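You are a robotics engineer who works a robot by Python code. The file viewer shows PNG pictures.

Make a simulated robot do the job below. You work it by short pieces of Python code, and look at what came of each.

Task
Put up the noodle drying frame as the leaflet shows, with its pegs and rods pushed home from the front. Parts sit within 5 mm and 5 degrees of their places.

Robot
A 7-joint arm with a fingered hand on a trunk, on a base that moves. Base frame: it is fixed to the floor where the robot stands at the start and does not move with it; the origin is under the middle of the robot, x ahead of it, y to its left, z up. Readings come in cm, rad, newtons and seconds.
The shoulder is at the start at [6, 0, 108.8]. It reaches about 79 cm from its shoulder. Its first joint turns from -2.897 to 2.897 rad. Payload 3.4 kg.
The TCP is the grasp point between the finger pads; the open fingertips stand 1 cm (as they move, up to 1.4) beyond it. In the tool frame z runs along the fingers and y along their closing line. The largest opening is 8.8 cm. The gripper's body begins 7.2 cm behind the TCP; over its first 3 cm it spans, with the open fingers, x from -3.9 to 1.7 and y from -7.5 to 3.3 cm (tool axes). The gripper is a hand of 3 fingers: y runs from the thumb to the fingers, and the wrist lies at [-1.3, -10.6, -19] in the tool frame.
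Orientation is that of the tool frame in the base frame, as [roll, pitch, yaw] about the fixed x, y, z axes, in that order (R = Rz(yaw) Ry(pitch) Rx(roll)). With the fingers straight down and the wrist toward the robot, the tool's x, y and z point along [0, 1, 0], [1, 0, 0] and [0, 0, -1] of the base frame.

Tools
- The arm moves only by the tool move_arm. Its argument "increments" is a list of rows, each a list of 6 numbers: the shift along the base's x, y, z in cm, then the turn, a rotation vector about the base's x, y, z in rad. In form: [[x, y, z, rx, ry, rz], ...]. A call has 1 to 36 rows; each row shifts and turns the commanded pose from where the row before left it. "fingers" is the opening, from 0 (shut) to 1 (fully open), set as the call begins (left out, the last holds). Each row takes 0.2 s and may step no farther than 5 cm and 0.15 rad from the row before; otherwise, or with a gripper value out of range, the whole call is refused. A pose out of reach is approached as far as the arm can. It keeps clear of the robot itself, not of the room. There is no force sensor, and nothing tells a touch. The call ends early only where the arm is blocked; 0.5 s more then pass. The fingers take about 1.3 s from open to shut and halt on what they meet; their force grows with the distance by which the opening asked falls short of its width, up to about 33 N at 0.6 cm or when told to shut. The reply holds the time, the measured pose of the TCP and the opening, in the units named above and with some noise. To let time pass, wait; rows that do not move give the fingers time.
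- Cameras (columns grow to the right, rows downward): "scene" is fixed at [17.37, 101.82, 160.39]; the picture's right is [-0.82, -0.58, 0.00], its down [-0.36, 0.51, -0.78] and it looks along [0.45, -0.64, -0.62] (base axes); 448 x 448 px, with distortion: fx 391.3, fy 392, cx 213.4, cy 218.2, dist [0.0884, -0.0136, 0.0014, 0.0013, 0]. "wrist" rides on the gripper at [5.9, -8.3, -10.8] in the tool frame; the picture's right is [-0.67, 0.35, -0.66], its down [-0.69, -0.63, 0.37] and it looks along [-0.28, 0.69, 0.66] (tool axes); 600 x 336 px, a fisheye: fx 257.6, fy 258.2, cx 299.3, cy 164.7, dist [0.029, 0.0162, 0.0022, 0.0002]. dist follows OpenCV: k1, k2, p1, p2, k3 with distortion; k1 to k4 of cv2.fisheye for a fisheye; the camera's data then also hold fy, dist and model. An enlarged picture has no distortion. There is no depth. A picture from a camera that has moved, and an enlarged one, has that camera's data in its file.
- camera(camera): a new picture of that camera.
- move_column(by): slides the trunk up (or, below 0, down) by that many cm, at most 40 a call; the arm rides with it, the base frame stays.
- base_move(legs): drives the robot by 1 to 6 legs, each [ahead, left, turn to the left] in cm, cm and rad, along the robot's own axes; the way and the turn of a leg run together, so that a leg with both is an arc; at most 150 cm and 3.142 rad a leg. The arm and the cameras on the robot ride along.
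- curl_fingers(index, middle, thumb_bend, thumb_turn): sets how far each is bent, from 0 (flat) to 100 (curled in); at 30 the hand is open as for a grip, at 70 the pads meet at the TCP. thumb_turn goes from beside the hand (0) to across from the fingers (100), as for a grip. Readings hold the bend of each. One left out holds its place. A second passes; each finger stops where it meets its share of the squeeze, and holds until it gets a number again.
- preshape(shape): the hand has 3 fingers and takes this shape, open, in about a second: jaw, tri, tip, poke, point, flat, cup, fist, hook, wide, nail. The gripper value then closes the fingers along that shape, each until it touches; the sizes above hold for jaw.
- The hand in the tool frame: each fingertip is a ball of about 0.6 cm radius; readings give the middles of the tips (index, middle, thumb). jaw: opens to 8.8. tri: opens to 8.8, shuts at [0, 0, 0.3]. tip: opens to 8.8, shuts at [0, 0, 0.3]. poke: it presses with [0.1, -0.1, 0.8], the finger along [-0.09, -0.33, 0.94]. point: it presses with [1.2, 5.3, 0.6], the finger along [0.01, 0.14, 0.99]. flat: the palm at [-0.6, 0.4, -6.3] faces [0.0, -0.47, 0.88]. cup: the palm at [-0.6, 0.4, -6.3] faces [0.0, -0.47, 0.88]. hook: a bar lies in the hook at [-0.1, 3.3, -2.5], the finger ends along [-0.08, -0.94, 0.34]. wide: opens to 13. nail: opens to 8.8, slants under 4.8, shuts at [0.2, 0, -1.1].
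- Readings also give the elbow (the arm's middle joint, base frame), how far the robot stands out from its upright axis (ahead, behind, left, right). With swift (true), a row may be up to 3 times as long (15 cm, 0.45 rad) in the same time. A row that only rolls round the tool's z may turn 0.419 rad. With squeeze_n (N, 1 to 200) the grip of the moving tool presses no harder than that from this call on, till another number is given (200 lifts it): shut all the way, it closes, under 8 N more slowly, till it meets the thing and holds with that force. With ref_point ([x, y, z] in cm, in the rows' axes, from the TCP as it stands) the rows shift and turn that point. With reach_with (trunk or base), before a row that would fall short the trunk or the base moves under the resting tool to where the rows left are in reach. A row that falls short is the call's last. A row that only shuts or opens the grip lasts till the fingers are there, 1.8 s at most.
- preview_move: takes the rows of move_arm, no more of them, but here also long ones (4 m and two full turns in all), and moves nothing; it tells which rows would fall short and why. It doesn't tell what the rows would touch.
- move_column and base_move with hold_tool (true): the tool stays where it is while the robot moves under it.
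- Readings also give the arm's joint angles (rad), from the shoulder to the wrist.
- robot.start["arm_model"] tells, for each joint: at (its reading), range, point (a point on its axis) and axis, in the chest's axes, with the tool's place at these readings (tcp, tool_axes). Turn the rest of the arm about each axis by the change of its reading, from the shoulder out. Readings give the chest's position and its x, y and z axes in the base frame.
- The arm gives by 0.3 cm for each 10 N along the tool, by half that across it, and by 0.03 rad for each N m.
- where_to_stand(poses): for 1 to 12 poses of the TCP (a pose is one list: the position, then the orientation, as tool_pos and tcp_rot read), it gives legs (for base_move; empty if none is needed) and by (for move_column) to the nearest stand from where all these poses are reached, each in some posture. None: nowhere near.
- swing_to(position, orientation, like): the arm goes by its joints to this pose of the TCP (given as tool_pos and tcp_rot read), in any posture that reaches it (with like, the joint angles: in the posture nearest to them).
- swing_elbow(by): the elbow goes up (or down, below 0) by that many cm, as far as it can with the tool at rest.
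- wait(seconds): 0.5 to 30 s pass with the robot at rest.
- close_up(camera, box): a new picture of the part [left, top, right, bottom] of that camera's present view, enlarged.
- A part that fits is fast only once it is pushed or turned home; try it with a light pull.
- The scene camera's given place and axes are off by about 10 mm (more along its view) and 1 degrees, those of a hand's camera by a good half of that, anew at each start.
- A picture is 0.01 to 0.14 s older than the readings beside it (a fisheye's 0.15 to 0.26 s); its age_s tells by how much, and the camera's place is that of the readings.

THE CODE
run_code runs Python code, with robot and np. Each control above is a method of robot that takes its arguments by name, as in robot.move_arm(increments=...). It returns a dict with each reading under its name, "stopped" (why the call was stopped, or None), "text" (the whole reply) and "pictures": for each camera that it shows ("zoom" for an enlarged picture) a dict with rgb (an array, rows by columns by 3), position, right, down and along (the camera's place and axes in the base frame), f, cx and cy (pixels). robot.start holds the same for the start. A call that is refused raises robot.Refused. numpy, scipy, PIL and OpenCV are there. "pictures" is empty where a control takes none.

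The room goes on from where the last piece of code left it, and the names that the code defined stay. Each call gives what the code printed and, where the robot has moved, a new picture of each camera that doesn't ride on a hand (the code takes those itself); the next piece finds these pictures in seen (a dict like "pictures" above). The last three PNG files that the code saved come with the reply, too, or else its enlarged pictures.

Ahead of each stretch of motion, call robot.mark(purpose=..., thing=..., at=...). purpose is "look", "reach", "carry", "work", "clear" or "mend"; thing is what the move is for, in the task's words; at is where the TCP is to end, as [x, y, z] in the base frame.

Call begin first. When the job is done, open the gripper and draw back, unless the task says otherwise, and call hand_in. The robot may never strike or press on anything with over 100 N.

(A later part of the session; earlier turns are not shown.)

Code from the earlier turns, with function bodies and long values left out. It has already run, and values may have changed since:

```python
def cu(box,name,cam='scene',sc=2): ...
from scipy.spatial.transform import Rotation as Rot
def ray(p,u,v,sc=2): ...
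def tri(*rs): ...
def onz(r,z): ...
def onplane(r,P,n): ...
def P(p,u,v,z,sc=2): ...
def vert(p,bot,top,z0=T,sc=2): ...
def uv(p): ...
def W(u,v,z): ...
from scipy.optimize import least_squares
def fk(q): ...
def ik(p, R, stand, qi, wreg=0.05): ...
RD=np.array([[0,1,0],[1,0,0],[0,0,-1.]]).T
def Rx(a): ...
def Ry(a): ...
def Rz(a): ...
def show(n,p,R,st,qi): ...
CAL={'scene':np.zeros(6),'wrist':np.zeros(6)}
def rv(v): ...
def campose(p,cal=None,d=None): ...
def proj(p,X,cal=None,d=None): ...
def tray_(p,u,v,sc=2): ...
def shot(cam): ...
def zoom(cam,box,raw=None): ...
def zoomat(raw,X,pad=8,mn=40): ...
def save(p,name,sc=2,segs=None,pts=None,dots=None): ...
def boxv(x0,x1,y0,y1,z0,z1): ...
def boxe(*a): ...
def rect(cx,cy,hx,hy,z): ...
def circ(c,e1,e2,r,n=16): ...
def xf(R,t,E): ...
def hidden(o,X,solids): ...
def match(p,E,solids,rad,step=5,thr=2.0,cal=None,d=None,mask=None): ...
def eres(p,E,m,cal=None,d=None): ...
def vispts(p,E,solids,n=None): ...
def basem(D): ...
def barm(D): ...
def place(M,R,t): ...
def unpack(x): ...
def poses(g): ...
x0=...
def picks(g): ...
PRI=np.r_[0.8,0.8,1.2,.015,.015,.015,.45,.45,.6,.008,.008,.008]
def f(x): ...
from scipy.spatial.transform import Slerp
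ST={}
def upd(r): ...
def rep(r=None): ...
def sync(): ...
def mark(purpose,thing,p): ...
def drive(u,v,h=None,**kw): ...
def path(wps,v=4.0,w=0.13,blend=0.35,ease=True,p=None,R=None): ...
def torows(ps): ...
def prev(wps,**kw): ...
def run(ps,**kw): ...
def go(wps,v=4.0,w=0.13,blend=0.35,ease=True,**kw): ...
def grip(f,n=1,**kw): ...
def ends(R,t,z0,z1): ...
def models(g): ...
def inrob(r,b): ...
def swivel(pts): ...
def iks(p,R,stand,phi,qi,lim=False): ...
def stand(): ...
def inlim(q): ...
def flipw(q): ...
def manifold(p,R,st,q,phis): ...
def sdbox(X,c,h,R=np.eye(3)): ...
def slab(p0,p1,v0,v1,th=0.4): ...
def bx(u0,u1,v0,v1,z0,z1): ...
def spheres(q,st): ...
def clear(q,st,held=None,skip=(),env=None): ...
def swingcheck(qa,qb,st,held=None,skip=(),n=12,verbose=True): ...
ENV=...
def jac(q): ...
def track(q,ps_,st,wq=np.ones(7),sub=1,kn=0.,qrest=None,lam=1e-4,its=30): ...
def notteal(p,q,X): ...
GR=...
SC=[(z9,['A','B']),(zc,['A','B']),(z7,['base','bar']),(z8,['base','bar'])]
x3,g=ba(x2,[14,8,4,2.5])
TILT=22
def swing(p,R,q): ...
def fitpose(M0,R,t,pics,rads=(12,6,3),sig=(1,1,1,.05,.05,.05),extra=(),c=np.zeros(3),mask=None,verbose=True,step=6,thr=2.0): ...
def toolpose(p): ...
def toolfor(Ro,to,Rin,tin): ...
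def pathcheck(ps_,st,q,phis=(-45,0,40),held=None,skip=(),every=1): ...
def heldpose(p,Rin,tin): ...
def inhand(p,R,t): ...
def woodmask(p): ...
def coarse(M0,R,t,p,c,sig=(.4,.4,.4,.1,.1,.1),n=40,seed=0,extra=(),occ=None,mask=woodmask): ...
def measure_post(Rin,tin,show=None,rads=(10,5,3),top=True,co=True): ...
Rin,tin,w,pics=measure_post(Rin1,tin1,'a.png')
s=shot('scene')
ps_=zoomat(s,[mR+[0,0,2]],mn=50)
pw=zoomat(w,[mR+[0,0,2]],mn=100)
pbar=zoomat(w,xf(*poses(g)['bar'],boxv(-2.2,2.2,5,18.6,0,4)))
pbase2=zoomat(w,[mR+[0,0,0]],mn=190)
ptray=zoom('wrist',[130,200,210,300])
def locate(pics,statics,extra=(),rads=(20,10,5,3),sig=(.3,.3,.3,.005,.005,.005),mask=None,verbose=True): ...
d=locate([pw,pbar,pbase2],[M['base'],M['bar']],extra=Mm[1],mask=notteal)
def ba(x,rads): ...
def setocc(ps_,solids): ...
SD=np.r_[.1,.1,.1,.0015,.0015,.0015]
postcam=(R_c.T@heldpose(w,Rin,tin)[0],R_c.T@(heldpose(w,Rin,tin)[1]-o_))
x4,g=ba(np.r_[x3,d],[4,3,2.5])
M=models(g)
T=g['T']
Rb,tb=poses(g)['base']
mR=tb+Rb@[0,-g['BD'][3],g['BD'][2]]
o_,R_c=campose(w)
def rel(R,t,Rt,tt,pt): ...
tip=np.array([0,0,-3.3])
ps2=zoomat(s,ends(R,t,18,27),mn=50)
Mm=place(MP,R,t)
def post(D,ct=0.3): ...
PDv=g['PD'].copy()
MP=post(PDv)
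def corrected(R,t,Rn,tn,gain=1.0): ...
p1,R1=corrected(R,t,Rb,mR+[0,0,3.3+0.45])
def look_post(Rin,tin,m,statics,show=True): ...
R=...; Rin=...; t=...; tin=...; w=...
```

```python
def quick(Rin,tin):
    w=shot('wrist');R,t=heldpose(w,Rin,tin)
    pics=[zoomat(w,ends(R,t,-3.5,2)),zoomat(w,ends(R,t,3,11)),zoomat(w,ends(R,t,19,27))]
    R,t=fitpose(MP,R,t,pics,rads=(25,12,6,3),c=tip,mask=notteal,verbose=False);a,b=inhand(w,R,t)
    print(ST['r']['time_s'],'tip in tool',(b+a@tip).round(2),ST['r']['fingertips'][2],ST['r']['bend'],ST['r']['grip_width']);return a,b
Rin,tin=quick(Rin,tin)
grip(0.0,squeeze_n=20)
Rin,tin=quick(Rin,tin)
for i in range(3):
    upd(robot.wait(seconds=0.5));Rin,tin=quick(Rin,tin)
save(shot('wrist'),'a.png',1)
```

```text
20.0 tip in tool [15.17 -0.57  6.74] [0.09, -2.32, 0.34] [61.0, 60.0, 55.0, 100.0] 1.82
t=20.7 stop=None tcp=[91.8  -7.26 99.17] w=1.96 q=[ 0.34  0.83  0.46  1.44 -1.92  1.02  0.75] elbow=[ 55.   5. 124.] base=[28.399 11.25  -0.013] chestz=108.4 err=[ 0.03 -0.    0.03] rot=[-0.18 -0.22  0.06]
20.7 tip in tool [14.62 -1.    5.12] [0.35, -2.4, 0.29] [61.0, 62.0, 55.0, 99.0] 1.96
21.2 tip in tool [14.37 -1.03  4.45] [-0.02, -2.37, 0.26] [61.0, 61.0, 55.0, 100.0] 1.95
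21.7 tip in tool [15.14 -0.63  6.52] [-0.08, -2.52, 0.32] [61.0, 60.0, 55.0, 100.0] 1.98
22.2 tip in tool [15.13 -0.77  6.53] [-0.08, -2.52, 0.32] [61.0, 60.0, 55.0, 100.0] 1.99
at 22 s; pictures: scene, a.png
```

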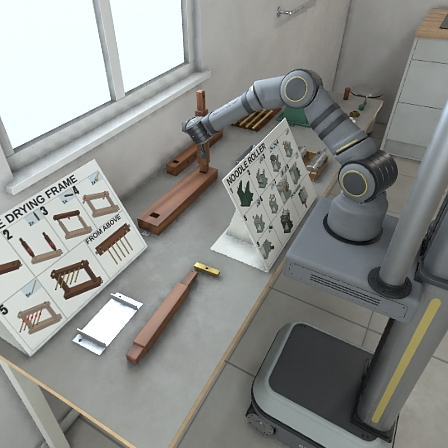

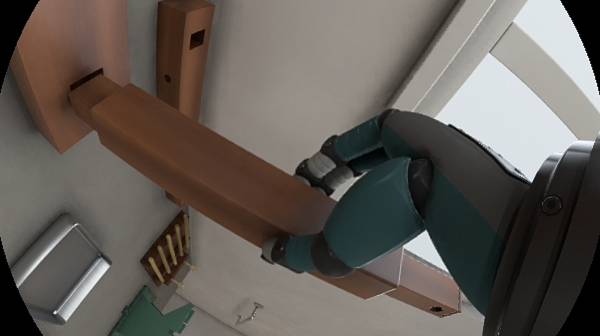

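```python
def robust(Rin,tin):
    w=shot('wrist');R,t=heldpose(w,Rin,tin);R,t=coarse(MP,R,t,w,np.array([0,0,13.]),sig=(.3,.3,.3,.05,.05,.05),n=20);return inhand(w,R,t)
for i in range(2):
    if i: r=upd(robot.wait(seconds=0.5));print(r['time_s'],r['fingertips'],r['bend'],r['grip_width'])
    Rin,tin=robust(Rin,tin)
    R,t,w=look_post(Rin,tin,mR,[M['base'],M['bar']],show=True);Rin,tin=inhand(w,R,t);print((tin+Rin@tip).round(2))
```

```text
coarse [np.float64(33.8), np.float64(33.8), np.float64(33.9), np.float64(33.9)] [ 0.03 -0.03 -0.11] [-0.2 -0.1 -0.1]
locate n [95, 113] med 0.16 [-0.12  0.05  0.04] [-0.04 -0.14  0.03]
fit n [331, 257, 252] med 0.65 shift [-0.06  0.1   0.11] rot [0.24 0.09 0.09] sd [0.01 0.02 0.02]
  tip offset [-0.71  0.28  0.76] rot [1.23 2.34 0.77]
fit n [332, 256, 252, 171, 222] med 0.59 shift [ 0.01 -0.01 -0.02] rot [-0.05 -0.04 -0.01] sd [0.01 0.01 0.01]
  tip offset [-0.71  0.27  0.74] rot [1.17 2.3  0.76]
[15.14 -0.76  6.54]
22.8 [[0.53, 1.5, 0.25], [-0.9, 1.56, 0.4], [-0.01, -2.5, 0.33]] [61.0, 61.0, 55.0, 100.0] 1.99
coarse [np.float64(34.6), np.float64(34.6), np.float64(34.6), np.float64(34.6)] [ 0.05 -0.05 -0.04] [ 0.2 -0.2 -0. ]
locate n [94, 113] med 0.13 [-0.1   0.05  0.04] [-0.03 -0.12  0.02]
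fit n [333, 263, 252] med 0.62 shift [-0.03  0.02  0.04] rot [-0.11 -0.06 -0.06] sd [0.01 0.02 0.02]
  tip offset [-0.64  0.29  0.74] rot [1.23 2.08 0.67]
fit n [333, 262, 252, 170, 221] med 0.56 shift [ 0.01 -0.01 -0.02] rot [-0.06 -0.04 -0.01] sd [0.01 0.01 0.01]
  tip offset [-0.63  0.28  0.72] rot [1.17 2.04 0.65]
[15.16 -0.68  6.55]
at 23 s; pictures: scene, b.png, c.png
```

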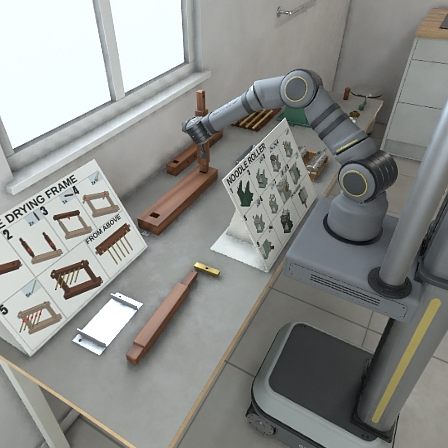

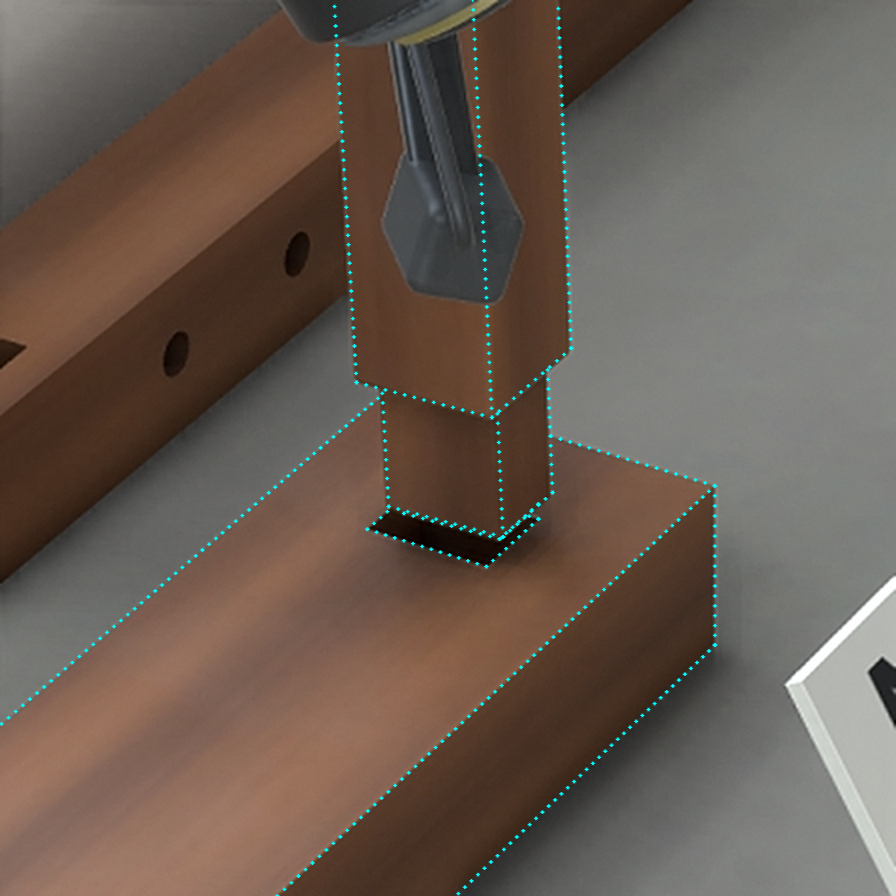

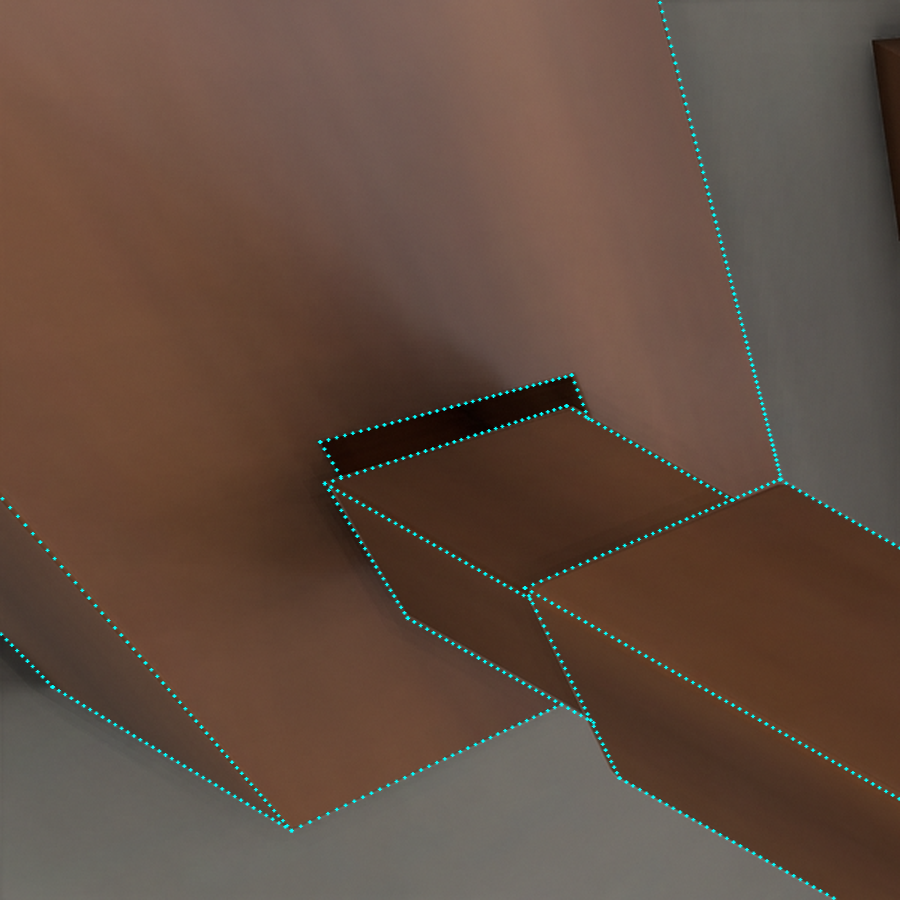

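```python
p1,R1=corrected(R,t,Rb,mR+[0.03,0,3.3+0.45])
mark('work','post',p1-[0,0,3.75])
run(path([(p1,R1)],v=0.6,w=0.02)+[(p1,R1),(p1-[0,0,0.4],R1),(p1-[0,0,0.8],R1),(p1-[0,0,1.2],R1)])
Rin,tin=robust(Rin,tin)
R,t,w=look_post(Rin,tin,mR,[M['base'],M['bar']],show=True);Rin,tin=inhand(w,R,t);print((tin+Rin@tip).round(2))
```

```text
t=24.7 stop=None tcp=[91.77 -7.33 98.41] w=1.99 q=[ 0.32  0.86  0.43  1.45 -1.98  1.04  0.83] elbow=[ 56.   6. 123.] base=[28.399 11.25  -0.013] chestz=108.4 err=[-0.07 -0.12  0.72] rot=[-0.29 -0.56  0.13]
coarse [np.float64(32.5), np.float64(32.5), np.float64(32.5), np.float64(32.5)] [ 0.01 -0.   -0.07] [-0.2 -2.6 -0.2]
locate n [121, 129] med 0.13 [-0.17 -0.07  0.11] [-0.04  0.18  0.17]
fit n [319, 272, 225] med 0.45 shift [-0.03  0.08  0.09] rot [ 0.25  0.04 -1.38] sd [0.01 0.01 0.01]
  tip offset [ 0.66 -0.08  0.1 ] rot [ 0.16 -2.67 -1.52]
fit n [323, 271, 223, 160, 231] med 0.43 shift [ 0.01 -0.02 -0.02] rot [-0.07 -0.04 -0.02] sd [0.01 0.01 0.01]
  tip offset [ 0.67 -0.09  0.08] rot [ 0.09 -2.71 -1.55]
[15.16  0.04  6.52]
at 25 s; pictures: scene, b.png, c.png
```

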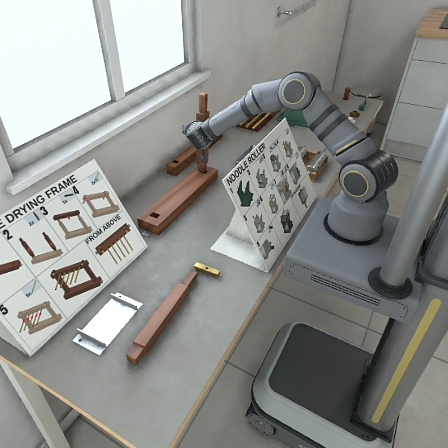

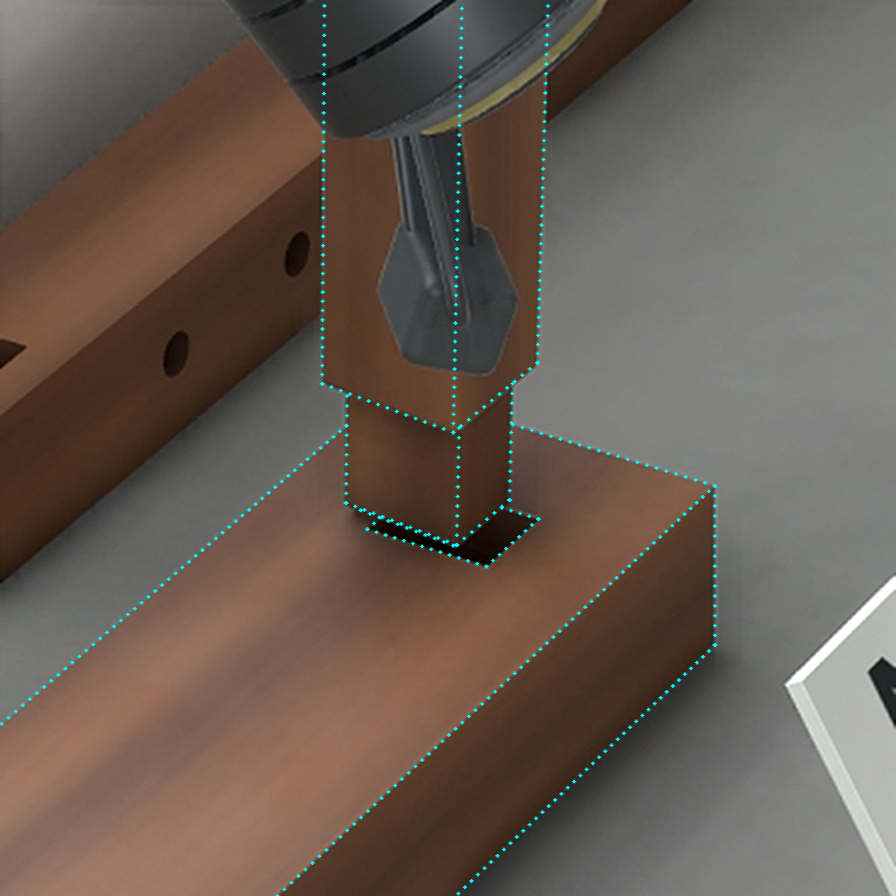

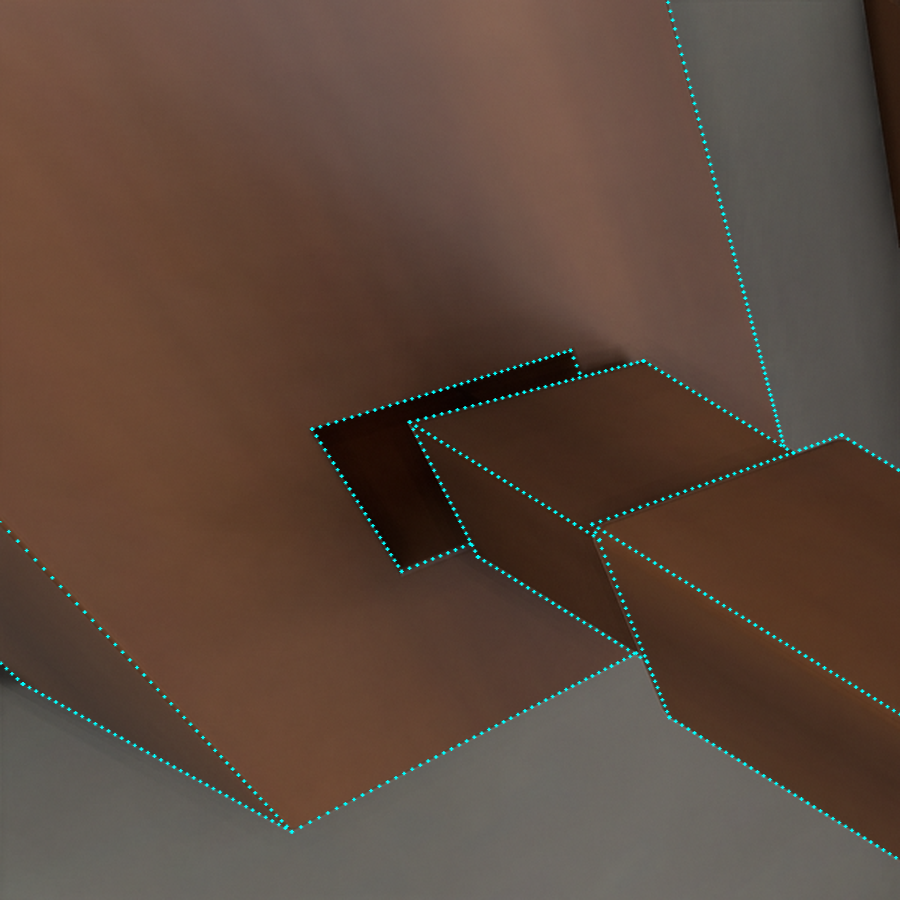

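```python
mark('mend','post',ST['cp']+[-0.6,0,0.9])
p2=ST['cp']+[0,0,0.72+0.2];p3=p2+[-0.62,0.05,0];R1=ST['cR']
run([(p2-[0,0,0.3],R1),(p2,R1),((p2+p3)/2,R1),(p3,R1)])
Rin,tin=robust(Rin,tin)
R,t,w=look_post(Rin,tin,mR,[M['base'],M['bar']],show=True);Rin,tin=inhand(w,R,t);print((tin+Rin@tip).round(2),ST['r']['fingertips'])
```

```text
t=25.9 stop=None tcp=[91.31 -7.2  98.71] w=1.99 q=[ 0.33  0.83  0.43  1.49 -1.97  1.04  0.83] elbow=[ 55.   5. 124.] base=[28.399 11.25  -0.013] chestz=108.3 err=[ 0.09 -0.05  0.1 ] rot=[0.08 0.07 0.14]
coarse [np.float64(33.5), np.float64(33.5), np.float64(33.5), np.float64(33.5)] [ 0.02 -0.04  0.03] [ 0.1 -0.1  1.2]
locate n [133, 120] med 0.13 [0.18 0.03 0.09] [ 0.01 -0.1   0.08]
fit n [321, 277, 238] med 0.43 shift [ 0.06 -0.06 -0.06] rot [-0.26 -0.28 -1.22] sd [0.01 0.01 0.01]
  tip offset [ 0.28 -0.01  0.24] rot [ 0.19 -2.75 -1.49]
fit n [320, 278, 238, 163, 226] med 0.67 shift [ 0.01 -0.02 -0.02] rot [-0.08 -0.05 -0.01] sd [0.01 0.01 0.01]
  tip offset [ 0.29 -0.03  0.21] rot [ 0.12 -2.79 -1.51]
[15.18  0.15  6.61] [[0.66, 1.44, 0.32], [-1.02, 1.47, 0.3], [0.17, -2.49, 0.27]]
at 26 s; pictures: scene, b.png, c.png
```

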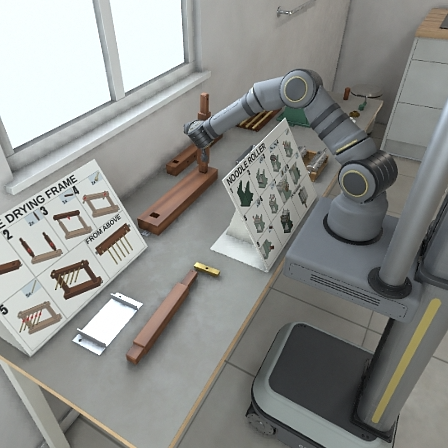

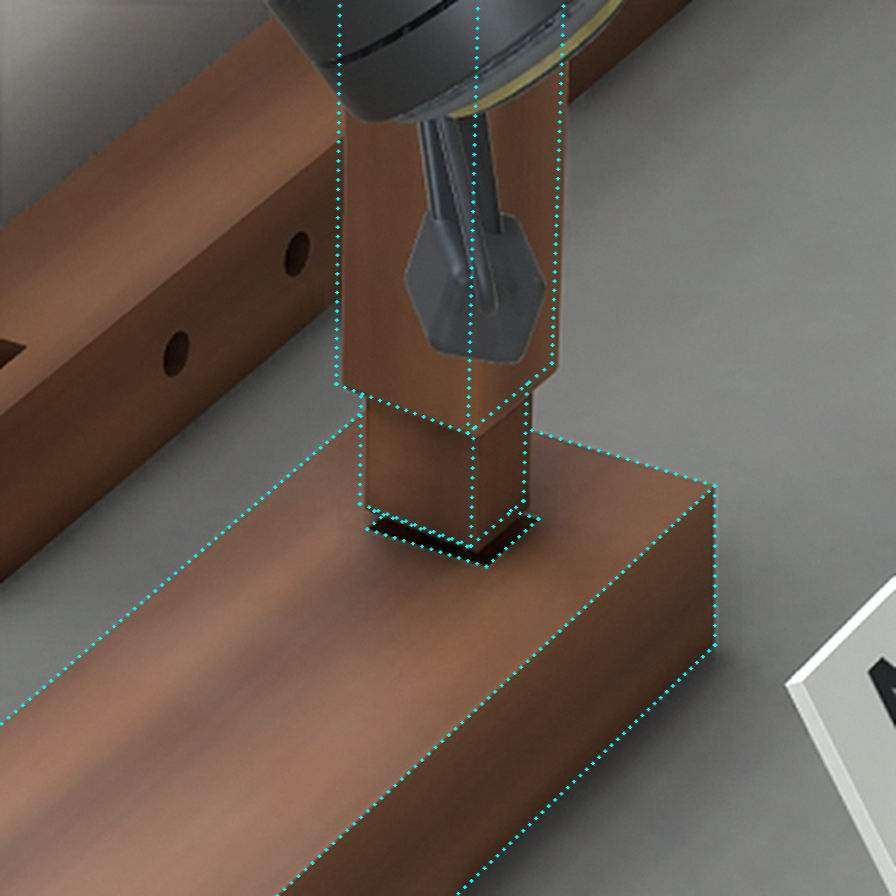

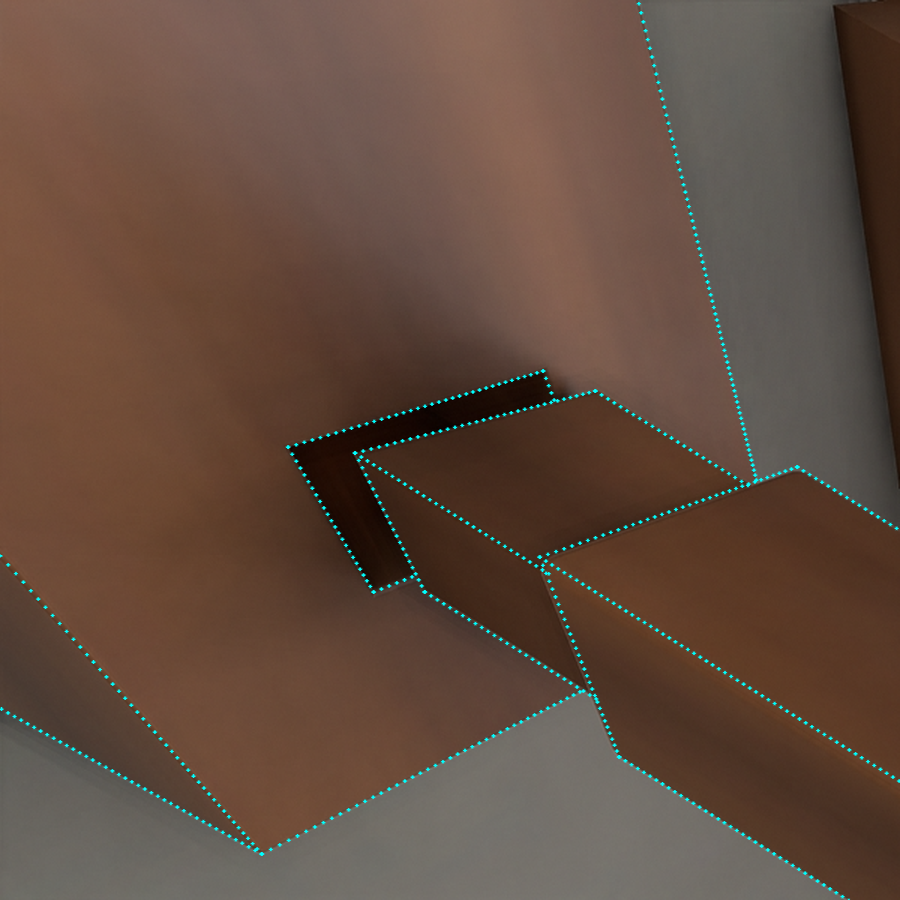

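```python
p4=ST['cp']+[-0.18,0,0]
mark('work','post',p4+[0.7,0,-3.55])
run([(p4,R1),(p4-[0,0,0.3],R1),(p4-[0,0,0.6],R1),(p4-[0,0,0.85],R1)])
Rin,tin=robust(Rin,tin)
R,t,w=look_post(Rin,tin,mR,[M['base'],M['bar']],show=True);Rin,tin=inhand(w,R,t);print((tin+Rin@tip).round(2),ST['r']['fingertips'])
```

```text
t=27.1 stop=None tcp=[91.1  -7.33 97.85] w=2.01 q=[ 0.32  0.84  0.42  1.5  -1.98  1.04  0.86] elbow=[ 55.   5. 123.] base=[28.399 11.25  -0.013] chestz=108.3 err=[ 0.06 -0.18  0.09] rot=[ 0.07 -0.02  0.06]
coarse [np.float64(40.1), np.float64(40.1), np.float64(40.1), np.float64(40.1)] [ 0.04 -0.04 -0.17] [-0.1 -0.4  0.8]
locate n [120, 116] med 0.17 [-0.15 -0.02  0.16] [-0.   -0.04 -0.05]
fit n [322, 268, 210] med 0.42 shift [-0.13  0.25  0.19] rot [ 0.78  0.34 -0.53] sd [0.01 0.02 0.01]
  tip offset [-0.05  0.07 -0.54] rot [ 0.74 -2.85 -1.29]
fit n [320, 268, 210, 142, 229] med 0.42 shift [ 0.01 -0.01 -0.01] rot [-0.05 -0.03 -0.02] sd [0.01 0.02 0.01]
  tip offset [-0.04  0.05 -0.55] rot [ 0.69 -2.88 -1.3 ]
[15.23  0.18  6.45] [[0.66, 1.44, 0.32], [-0.86, 1.53, 0.36], [0.17, -2.49, 0.27]]
at 27 s; pictures: scene, b.png, c.png
```

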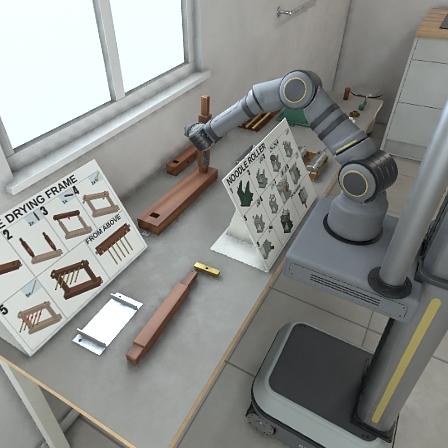

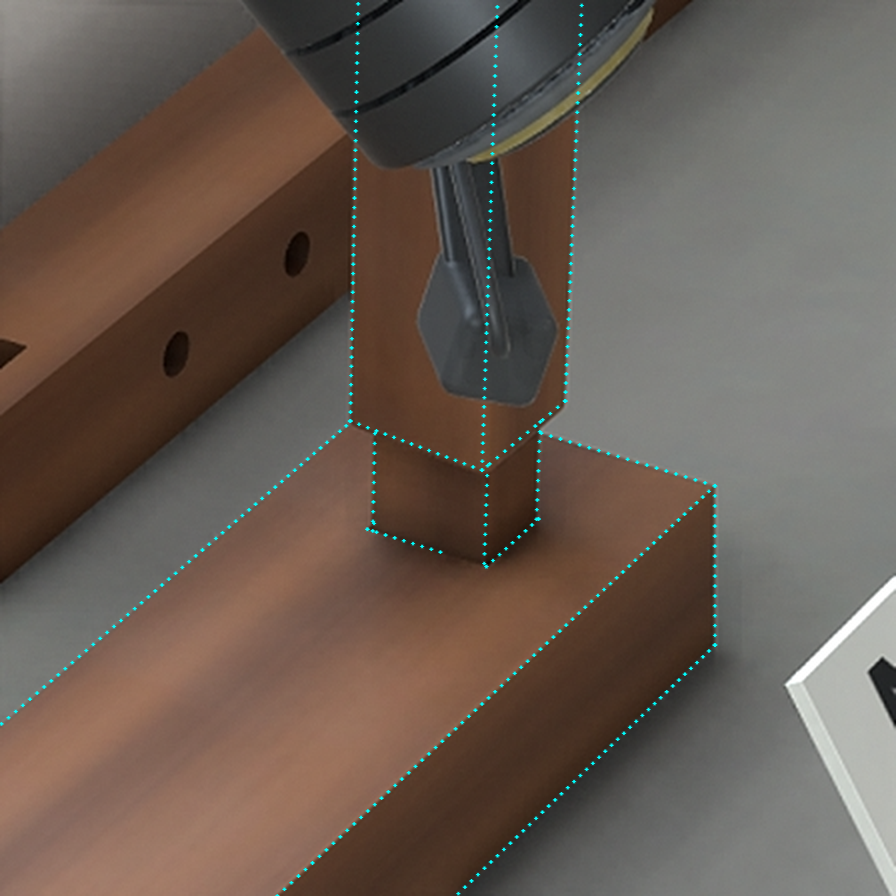

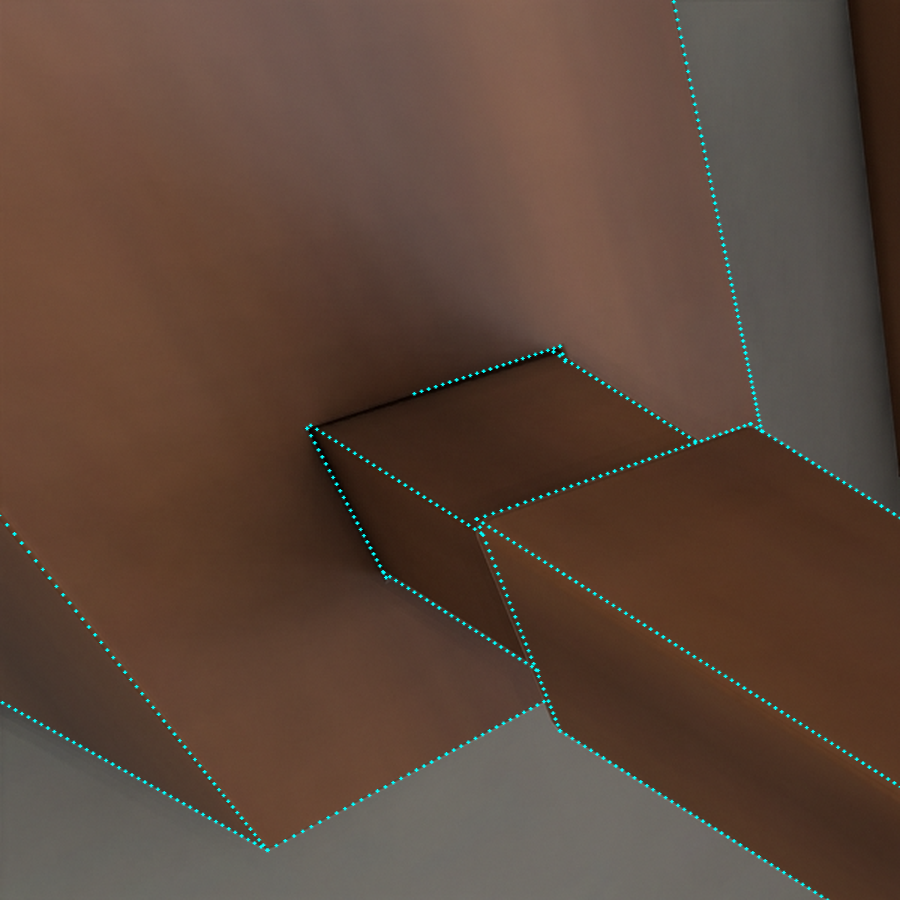

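```python
p5,R5=corrected(R,t,Rb,mR+[0,0,3.3-0.9])
R5=Slerp([0,1],Rot.from_matrix([ST['cR'],R5]))(0.6).as_matrix()
p6=p5-[0,0,2.4+0.3]
mark('work','post',p6)
run(path([(p5,R5)],v=0.4,w=0.02,ease=False)+path([(p6,R5)],v=0.6,p=p5,R=R5))
Rin,tin=robust(Rin,tin)
R,t,w=look_post(Rin,tin,mR,[M['base'],M['bar']],show=True);Rin,tin=inhand(w,R,t);print((tin+Rin@tip).round(2),ST['r']['fingertips'])
```

```text
t=29.2 stop=None tcp=[91.79 -7.29 95.09] w=2.02 q=[ 0.29  0.93  0.4   1.43 -2.01  1.04  0.86] elbow=[ 57.   6. 122.] base=[28.399 11.25  -0.013] chestz=108.4 err=[-0.1  -0.27  0.4 ] rot=[-0.17 -0.42 -0.28]
coarse [np.float64(57.3), np.float64(57.3), np.float64(57.3), np.float64(57.3)] [ 0.04 -0.03 -0.03] [-0.4  1.3  1.3]
locate n [75, 110] med 0.18 [-0.17  0.1   0.05] [0.05 0.03 0.1 ]
fit n [318, 253, 213] med 0.53 shift [-0.17  0.25  0.16] rot [0.75 0.44 0.27] sd [0.01 0.02 0.02]
  tip offset [-0.14  0.14 -3.13] rot [0.39 0.34 0.73]
fit n [318, 252, 213, 143, 221] med 0.52 shift [ 0.01 -0.01 -0.02] rot [-0.03 -0.05  0.03] sd [0.01 0.02 0.01]
  tip offset [-0.13  0.13 -3.15] rot [0.36 0.29 0.76]
[15.17 -0.33  6.32] [[0.66, 1.44, 0.32], [-0.87, 1.65, 0.32], [-0.14, -2.53, 0.3]]
at 29 s; pictures: scene, b.png, c.png
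```

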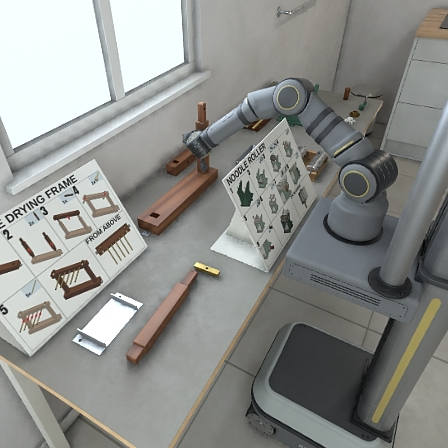

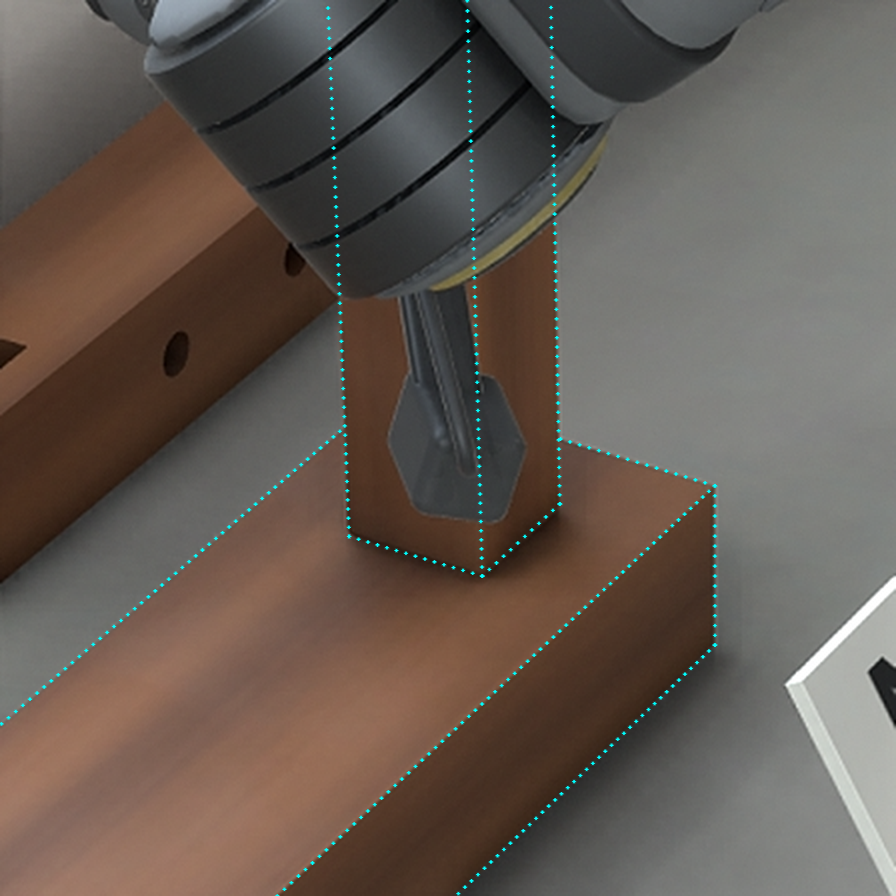

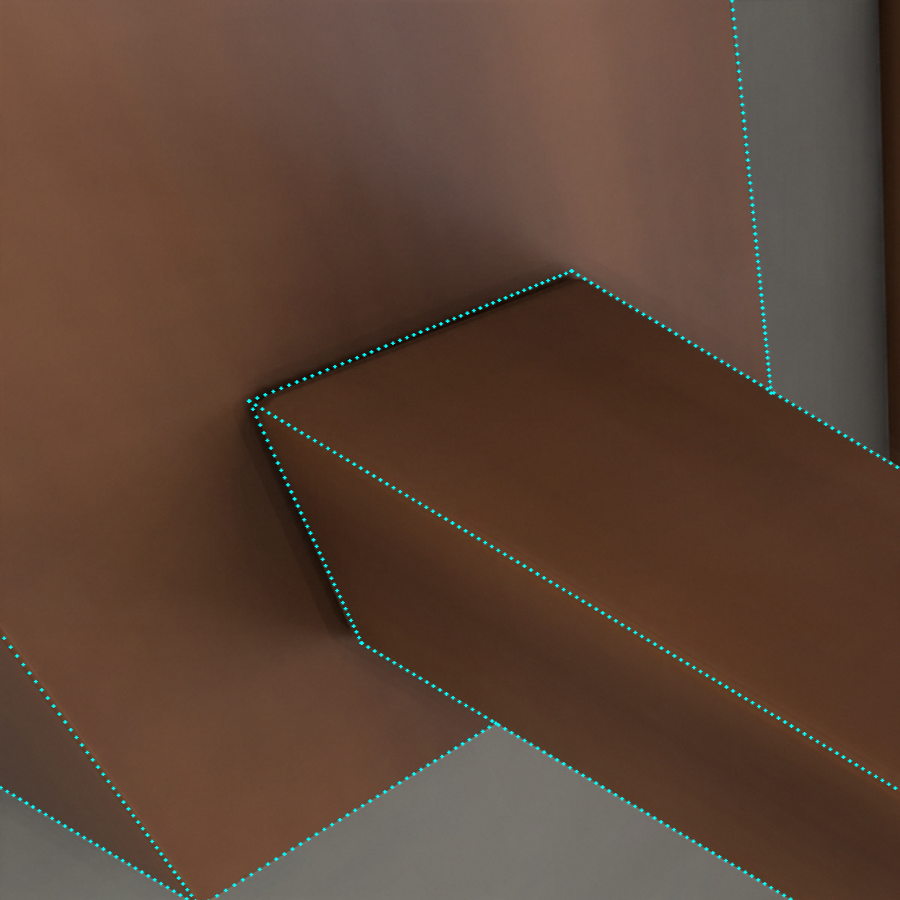

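```python
s=shot('scene');s1=zoomat(s,[mR+[0,0,2]],mn=50);s2=zoomat(s,[mR+[0,0,23]],mn=45)
R2,t2=fitpose(MP,Rb,mR.copy(),[s2],rads=(8,5,3),c=np.zeros(3),sig=(.002,.002,.5,.001,.01,.005));rel(R2,t2,Rb,mR,np.zeros(3))
save(s2,'a.png',pts=vispts(s2,*place(MP,R2,t2)));save(s1,'b.png')
p=zoomat(w,[mR+[-1.6,1.6,0]],mn=60);save(p,'c.png',1.3)
```

```text
fit n [228] med 0.12 shift [-0.   -0.    0.05] rot [ 0.   -0.21  0.01] sd [0.   0.   0.03]
  tip offset [-0.   -0.    0.05] rot [ 0.   -0.21  0.01]
at 29 s; pictures: a.png, b.png, c.png
```

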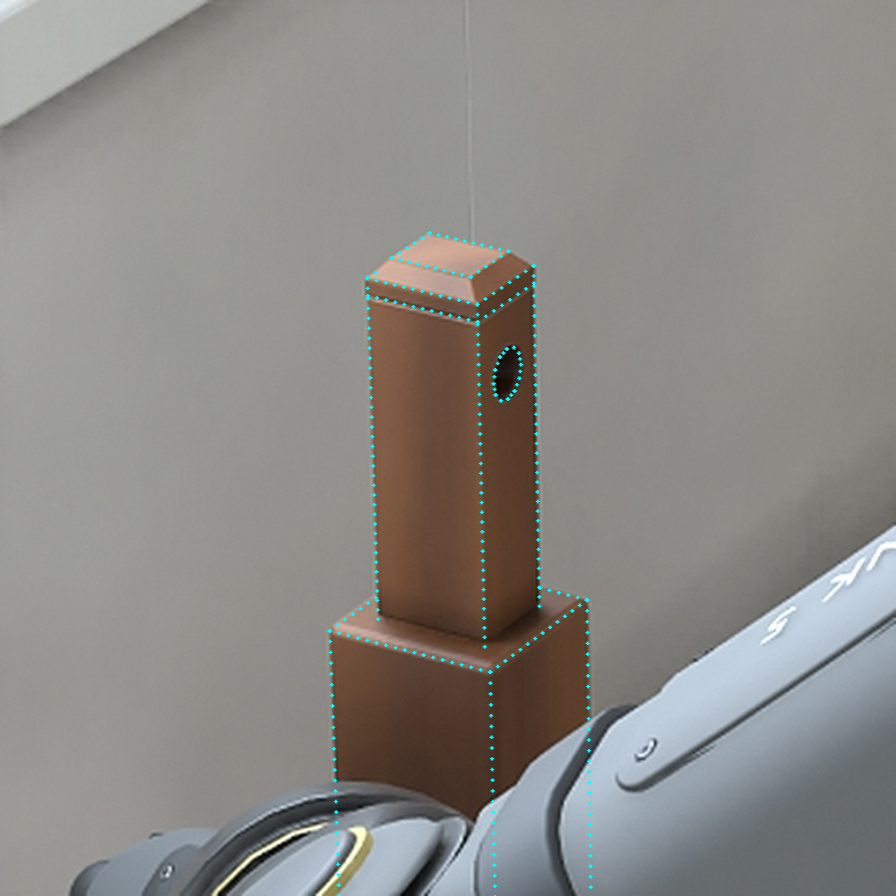

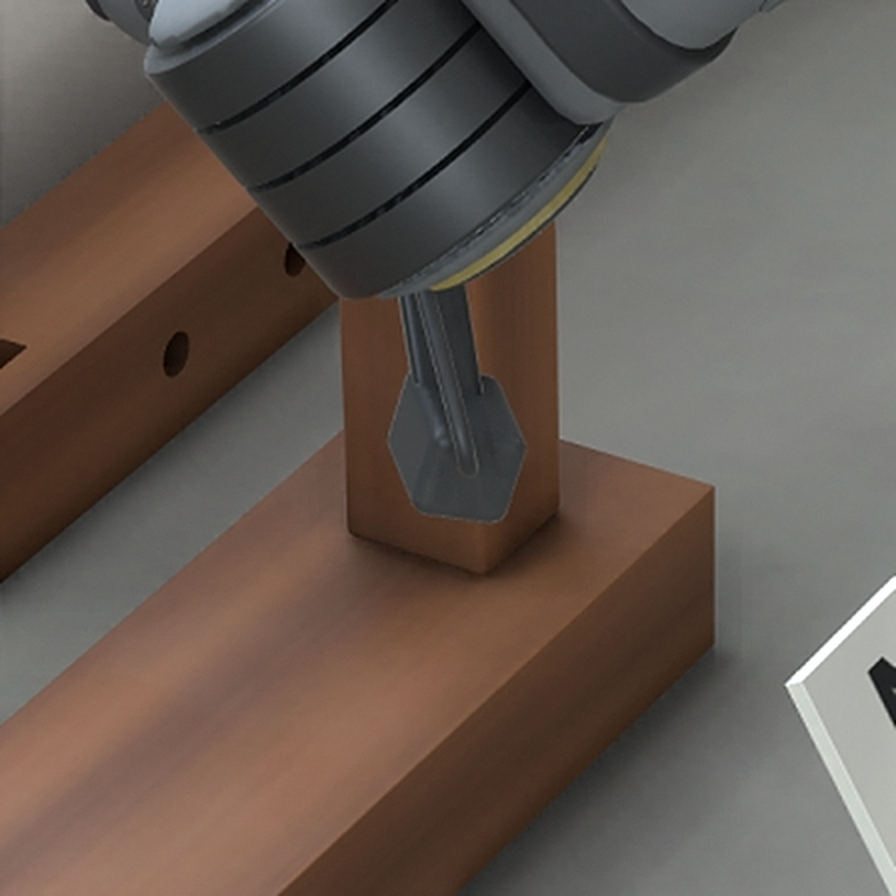

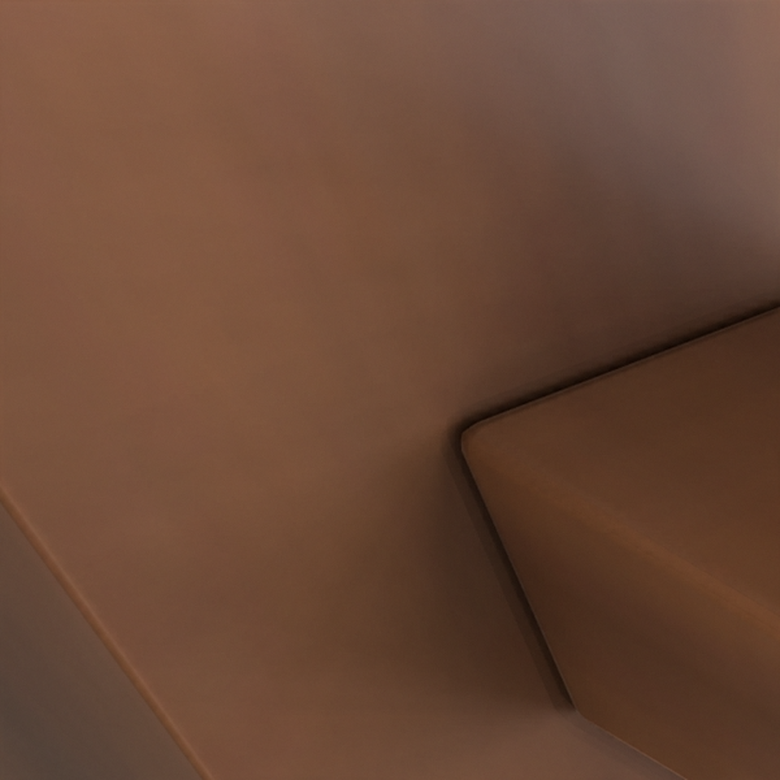

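```python
ENV.pop('postA',None)
ENV['postR']=bx(mR[0]-1.65,mR[0]+1.65,mR[1]-1.65,mR[1]+1.65,82,108.3)
ENV['base']=bx(87.4,95.5,-11.5,26.6,T,T+4)
ps=poses(g);RB,tB=ps['B']
GB=tB+RB@np.array([0.25,0.45,13.0]);RGB=Rz(g['B'][2])@Rx(TILT)@RD;print(GB)
st=stand()
back=ST['cp']+[0,0,0.4]-ST['cR'][:,2]*6
qb,e,pts=iks(back,ST['cR'],st,swivel(fk(ST['q'])[2]),ST['q']);print(qb)
qB,e,pts=iks(GB+[0,0,6],RGB,st,np.radians(-18),np.array([-0.47,0.9,0.9,2.02,-1.86,1.13,2.86]));print(qB,inlim(qB))
swingcheck(qb,qB,st,n=10)
qB2,e,pts=iks(GB,RGB,st,np.radians(-22),qB);print(qB2,clear(qB2,st,skip=('postB','table')))
```

```text
[68.452 48.861 80.097]
[ 0.173  0.885  0.412  1.424 -1.894  1.124  0.799]
[-0.458  0.693  0.498  1.952 -1.998  0.501  2.67 ] True
0.00 [92.1 -1.5 97.4] z [-0.03 -0.93 -0.38] [(3.4, 'postR', 'tip'), (6.2, 'rleaf', 'fore')]
0.10 [92.8  4.3 95.8] z [ 0.08 -0.86 -0.5 ] [(5.5, 'rleaf', 'fore'), (8.9, 'postR', 'tip')]
0.20 [92.8 10.1 94.2] z [ 0.18 -0.76 -0.62] [(4.5, 'rleaf', 'fore'), (10.9, 'base', 'tip')]
0.30 [92.1 16.1 92.8] z [ 0.25 -0.64 -0.73] [(3.4, 'rleaf', 'fore'), (9.2, 'base', 'tip')]
0.40 [90.7 21.9 91.4] z [ 0.3  -0.49 -0.82] [(2.3, 'rleaf', 'fore'), (6.9, 'fleaf', 'finger')]
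0.50 [88.5 27.6 90.2] z [ 0.31 -0.33 -0.89] [(2.0, 'rleaf', 'fore'), (3.9, 'fleaf', 'finger')]
0.60 [85.5 32.9 89.1] z [ 0.3  -0.17 -0.94] [(2.8, 'rleaf', 'fore'), (4.4, 'fleaf', 'tip')]
0.70 [82.  37.8 88.2] z [ 0.25 -0.01 -0.97] [(4.4, 'rleaf', 'fore'), (6.9, 'fleaf', 'tip')]
0.80 [77.9 42.1 87.4] z [ 0.18  0.14 -0.97] [(6.1, 'postB', 'tip'), (6.3, 'rleaf', 'fore')]
0.90 [73.3 45.8 86.7] z [ 0.09  0.27 -0.96] [(4.0, 'postB', 'tip'), (7.3, 'table', 'tip')]
1.00 [68.5 48.9 86.1] z [-0.02  0.37 -0.93] [(3.5, 'postB', 'tip'), (6.7, 'table', 'tip')]
[-0.469  0.891  0.478  1.891 -2.237  0.578  2.849] [(8.4, 'rleaf', 'fore'), (13.2, 'rback', 'wrist'), (14.9, 'fleaf', 'finger'), (23.9, 'base', 'finger'), (37.6, 'wall', 'finger'), (39.4, 'sill', 'hand'), (40.6, 'postR', 'elbow'), (57.6, 'bar', 'hand'), (85.7, 'roller', 'upper')]
at 29 s; pictures: none, as the robot has not moved
```

```python
mark('clear','post',back)
p=ST['cp']+[0,0,0.35]
r=run([(p,ST['cR'])]*3,fingers=0.72)
if r['grip_width']<5.5: r=grip(0.72)
wps=[(back+[0,1,0.5],ST['cR']),([82,28,101],Rx(-25)@RD),(GB+[0,0,7],RGB)]
pp=path(wps,v=4.5,w=0.12)
pathcheck(pp,stand(),ST['q'],phis=(-50,-15,25),every=3)
```

```text
t=30.4 stop=None tcp=[91.8  -7.12 94.97] w=6.50 q=[ 0.29  0.92  0.4   1.44 -2.    1.03  0.86] elbow=[ 56.   6. 121.] base=[28.399 11.25  -0.013] chestz=108.3 err=[-0.09 -0.1  -0.07] rot=[ 0.16 -0.1  -0.17]
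0 [92. -5. 96.]  |-50 q567 [-2.3  1.4  0.6] (0.2, 'postR', 'tip') |-15 q567 [-1.9  1.   0.8] (0.2, 'postR', 'tip') |25 q567 [-1.4  0.6  0.9] (0.2, 'postR', 'tip')
3 [89.  7. 99.]  |-50 q567 [-2.1  1.5  0.7] (6.8, 'rleaf', 'fore') |-15 q567 [-1.6  1.1  0.8] (7.5, 'rleaf', 'wrist') |25 q567 [-1.   0.7  0.7] (7.1, 'rleaf', 'fore')
6 [ 85.  19. 100.]  |-50 q567 [-1.8  1.5  0.9] (8.7, 'rleaf', 'wrist') |-15 q567 [-1.3  1.1  0.9] (8.7, 'rleaf', 'wrist') |25 q567 [-0.6  0.7  0.6] (8.7, 'rleaf', 'wrist')
9 [80. 30. 99.]  |-50 q567 [-1.6  1.4  1.2] (9.3, 'rleaf', 'hand') |-15 q567 [-1.1  1.   1.2] (9.3, 'rleaf', 'hand') |25 q567 [-0.3  0.7  0.7] (9.3, 'rleaf', 'hand')
12 [75. 39. 94.]  |-50 q567 [-1.7  1.1  1.7] (8.3, 'rleaf', 'fore') |-15 q567 [-1.2  0.7  1.6] (9.3, 'rleaf', 'wrist') |25 q567 [0.  0.4 0.7] (9.3, 'rleaf', 'wrist')
15 [69. 48. 88.]  |-50 q567 [-2.   0.9  2.2] (5.3, 'postB', 'tip') |-15 q567 [-1.8  0.5  2.5] (5.3, 'postB', 'tip') |25 q567 [ 2.   0.1 -0.8] (5.3, 'postB', 'tip')
16 [68. 49. 87.]  |-50 q567 [-2.1  0.9  2.3] (4.5, 'postB', 'tip') |-15 q567 [-1.9  0.5  2.6] (4.5, 'postB', 'tip') |25 q567 [ 2.5  0.1 -1.3] (4.5, 'postB', 'tip')
at 30 s; pictures: scene
```

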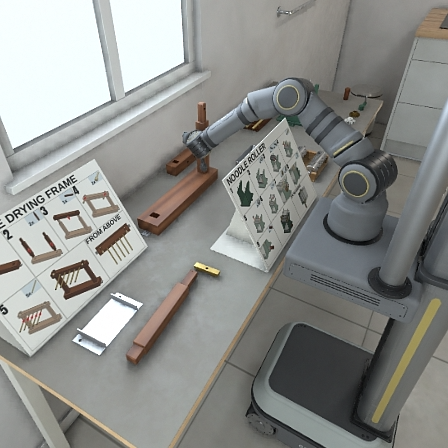

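```python
mark('reach','post',GB)
run(pp)
print(np.degrees(swivel(fk(ST['q'])[2])),clear(ST['q'],stand())[:3])
w=shot('wrist');M=models(g);save(w,'a.png',pts=vispts(w,*M['B']))
```

```text
t=34.4 stop=None tcp=[68.43 48.75 87.01] w=6.63 q=[-0.1   0.86  0.92  1.96 -2.02  0.73  2.44] elbow=[ 55.  16. 124.] base=[28.399 11.25  -0.013] chestz=108.3 err=[-0.02 -0.12 -0.09] rot=[-0.23  0.07 -0.14]
-37.25021709669372 [(4.5, 'postB', 'tip'), (7.6, 'table', 'tip'), (8.2, 'rleaf', 'fore')]
at 34 s; pictures: scene, a.png
```

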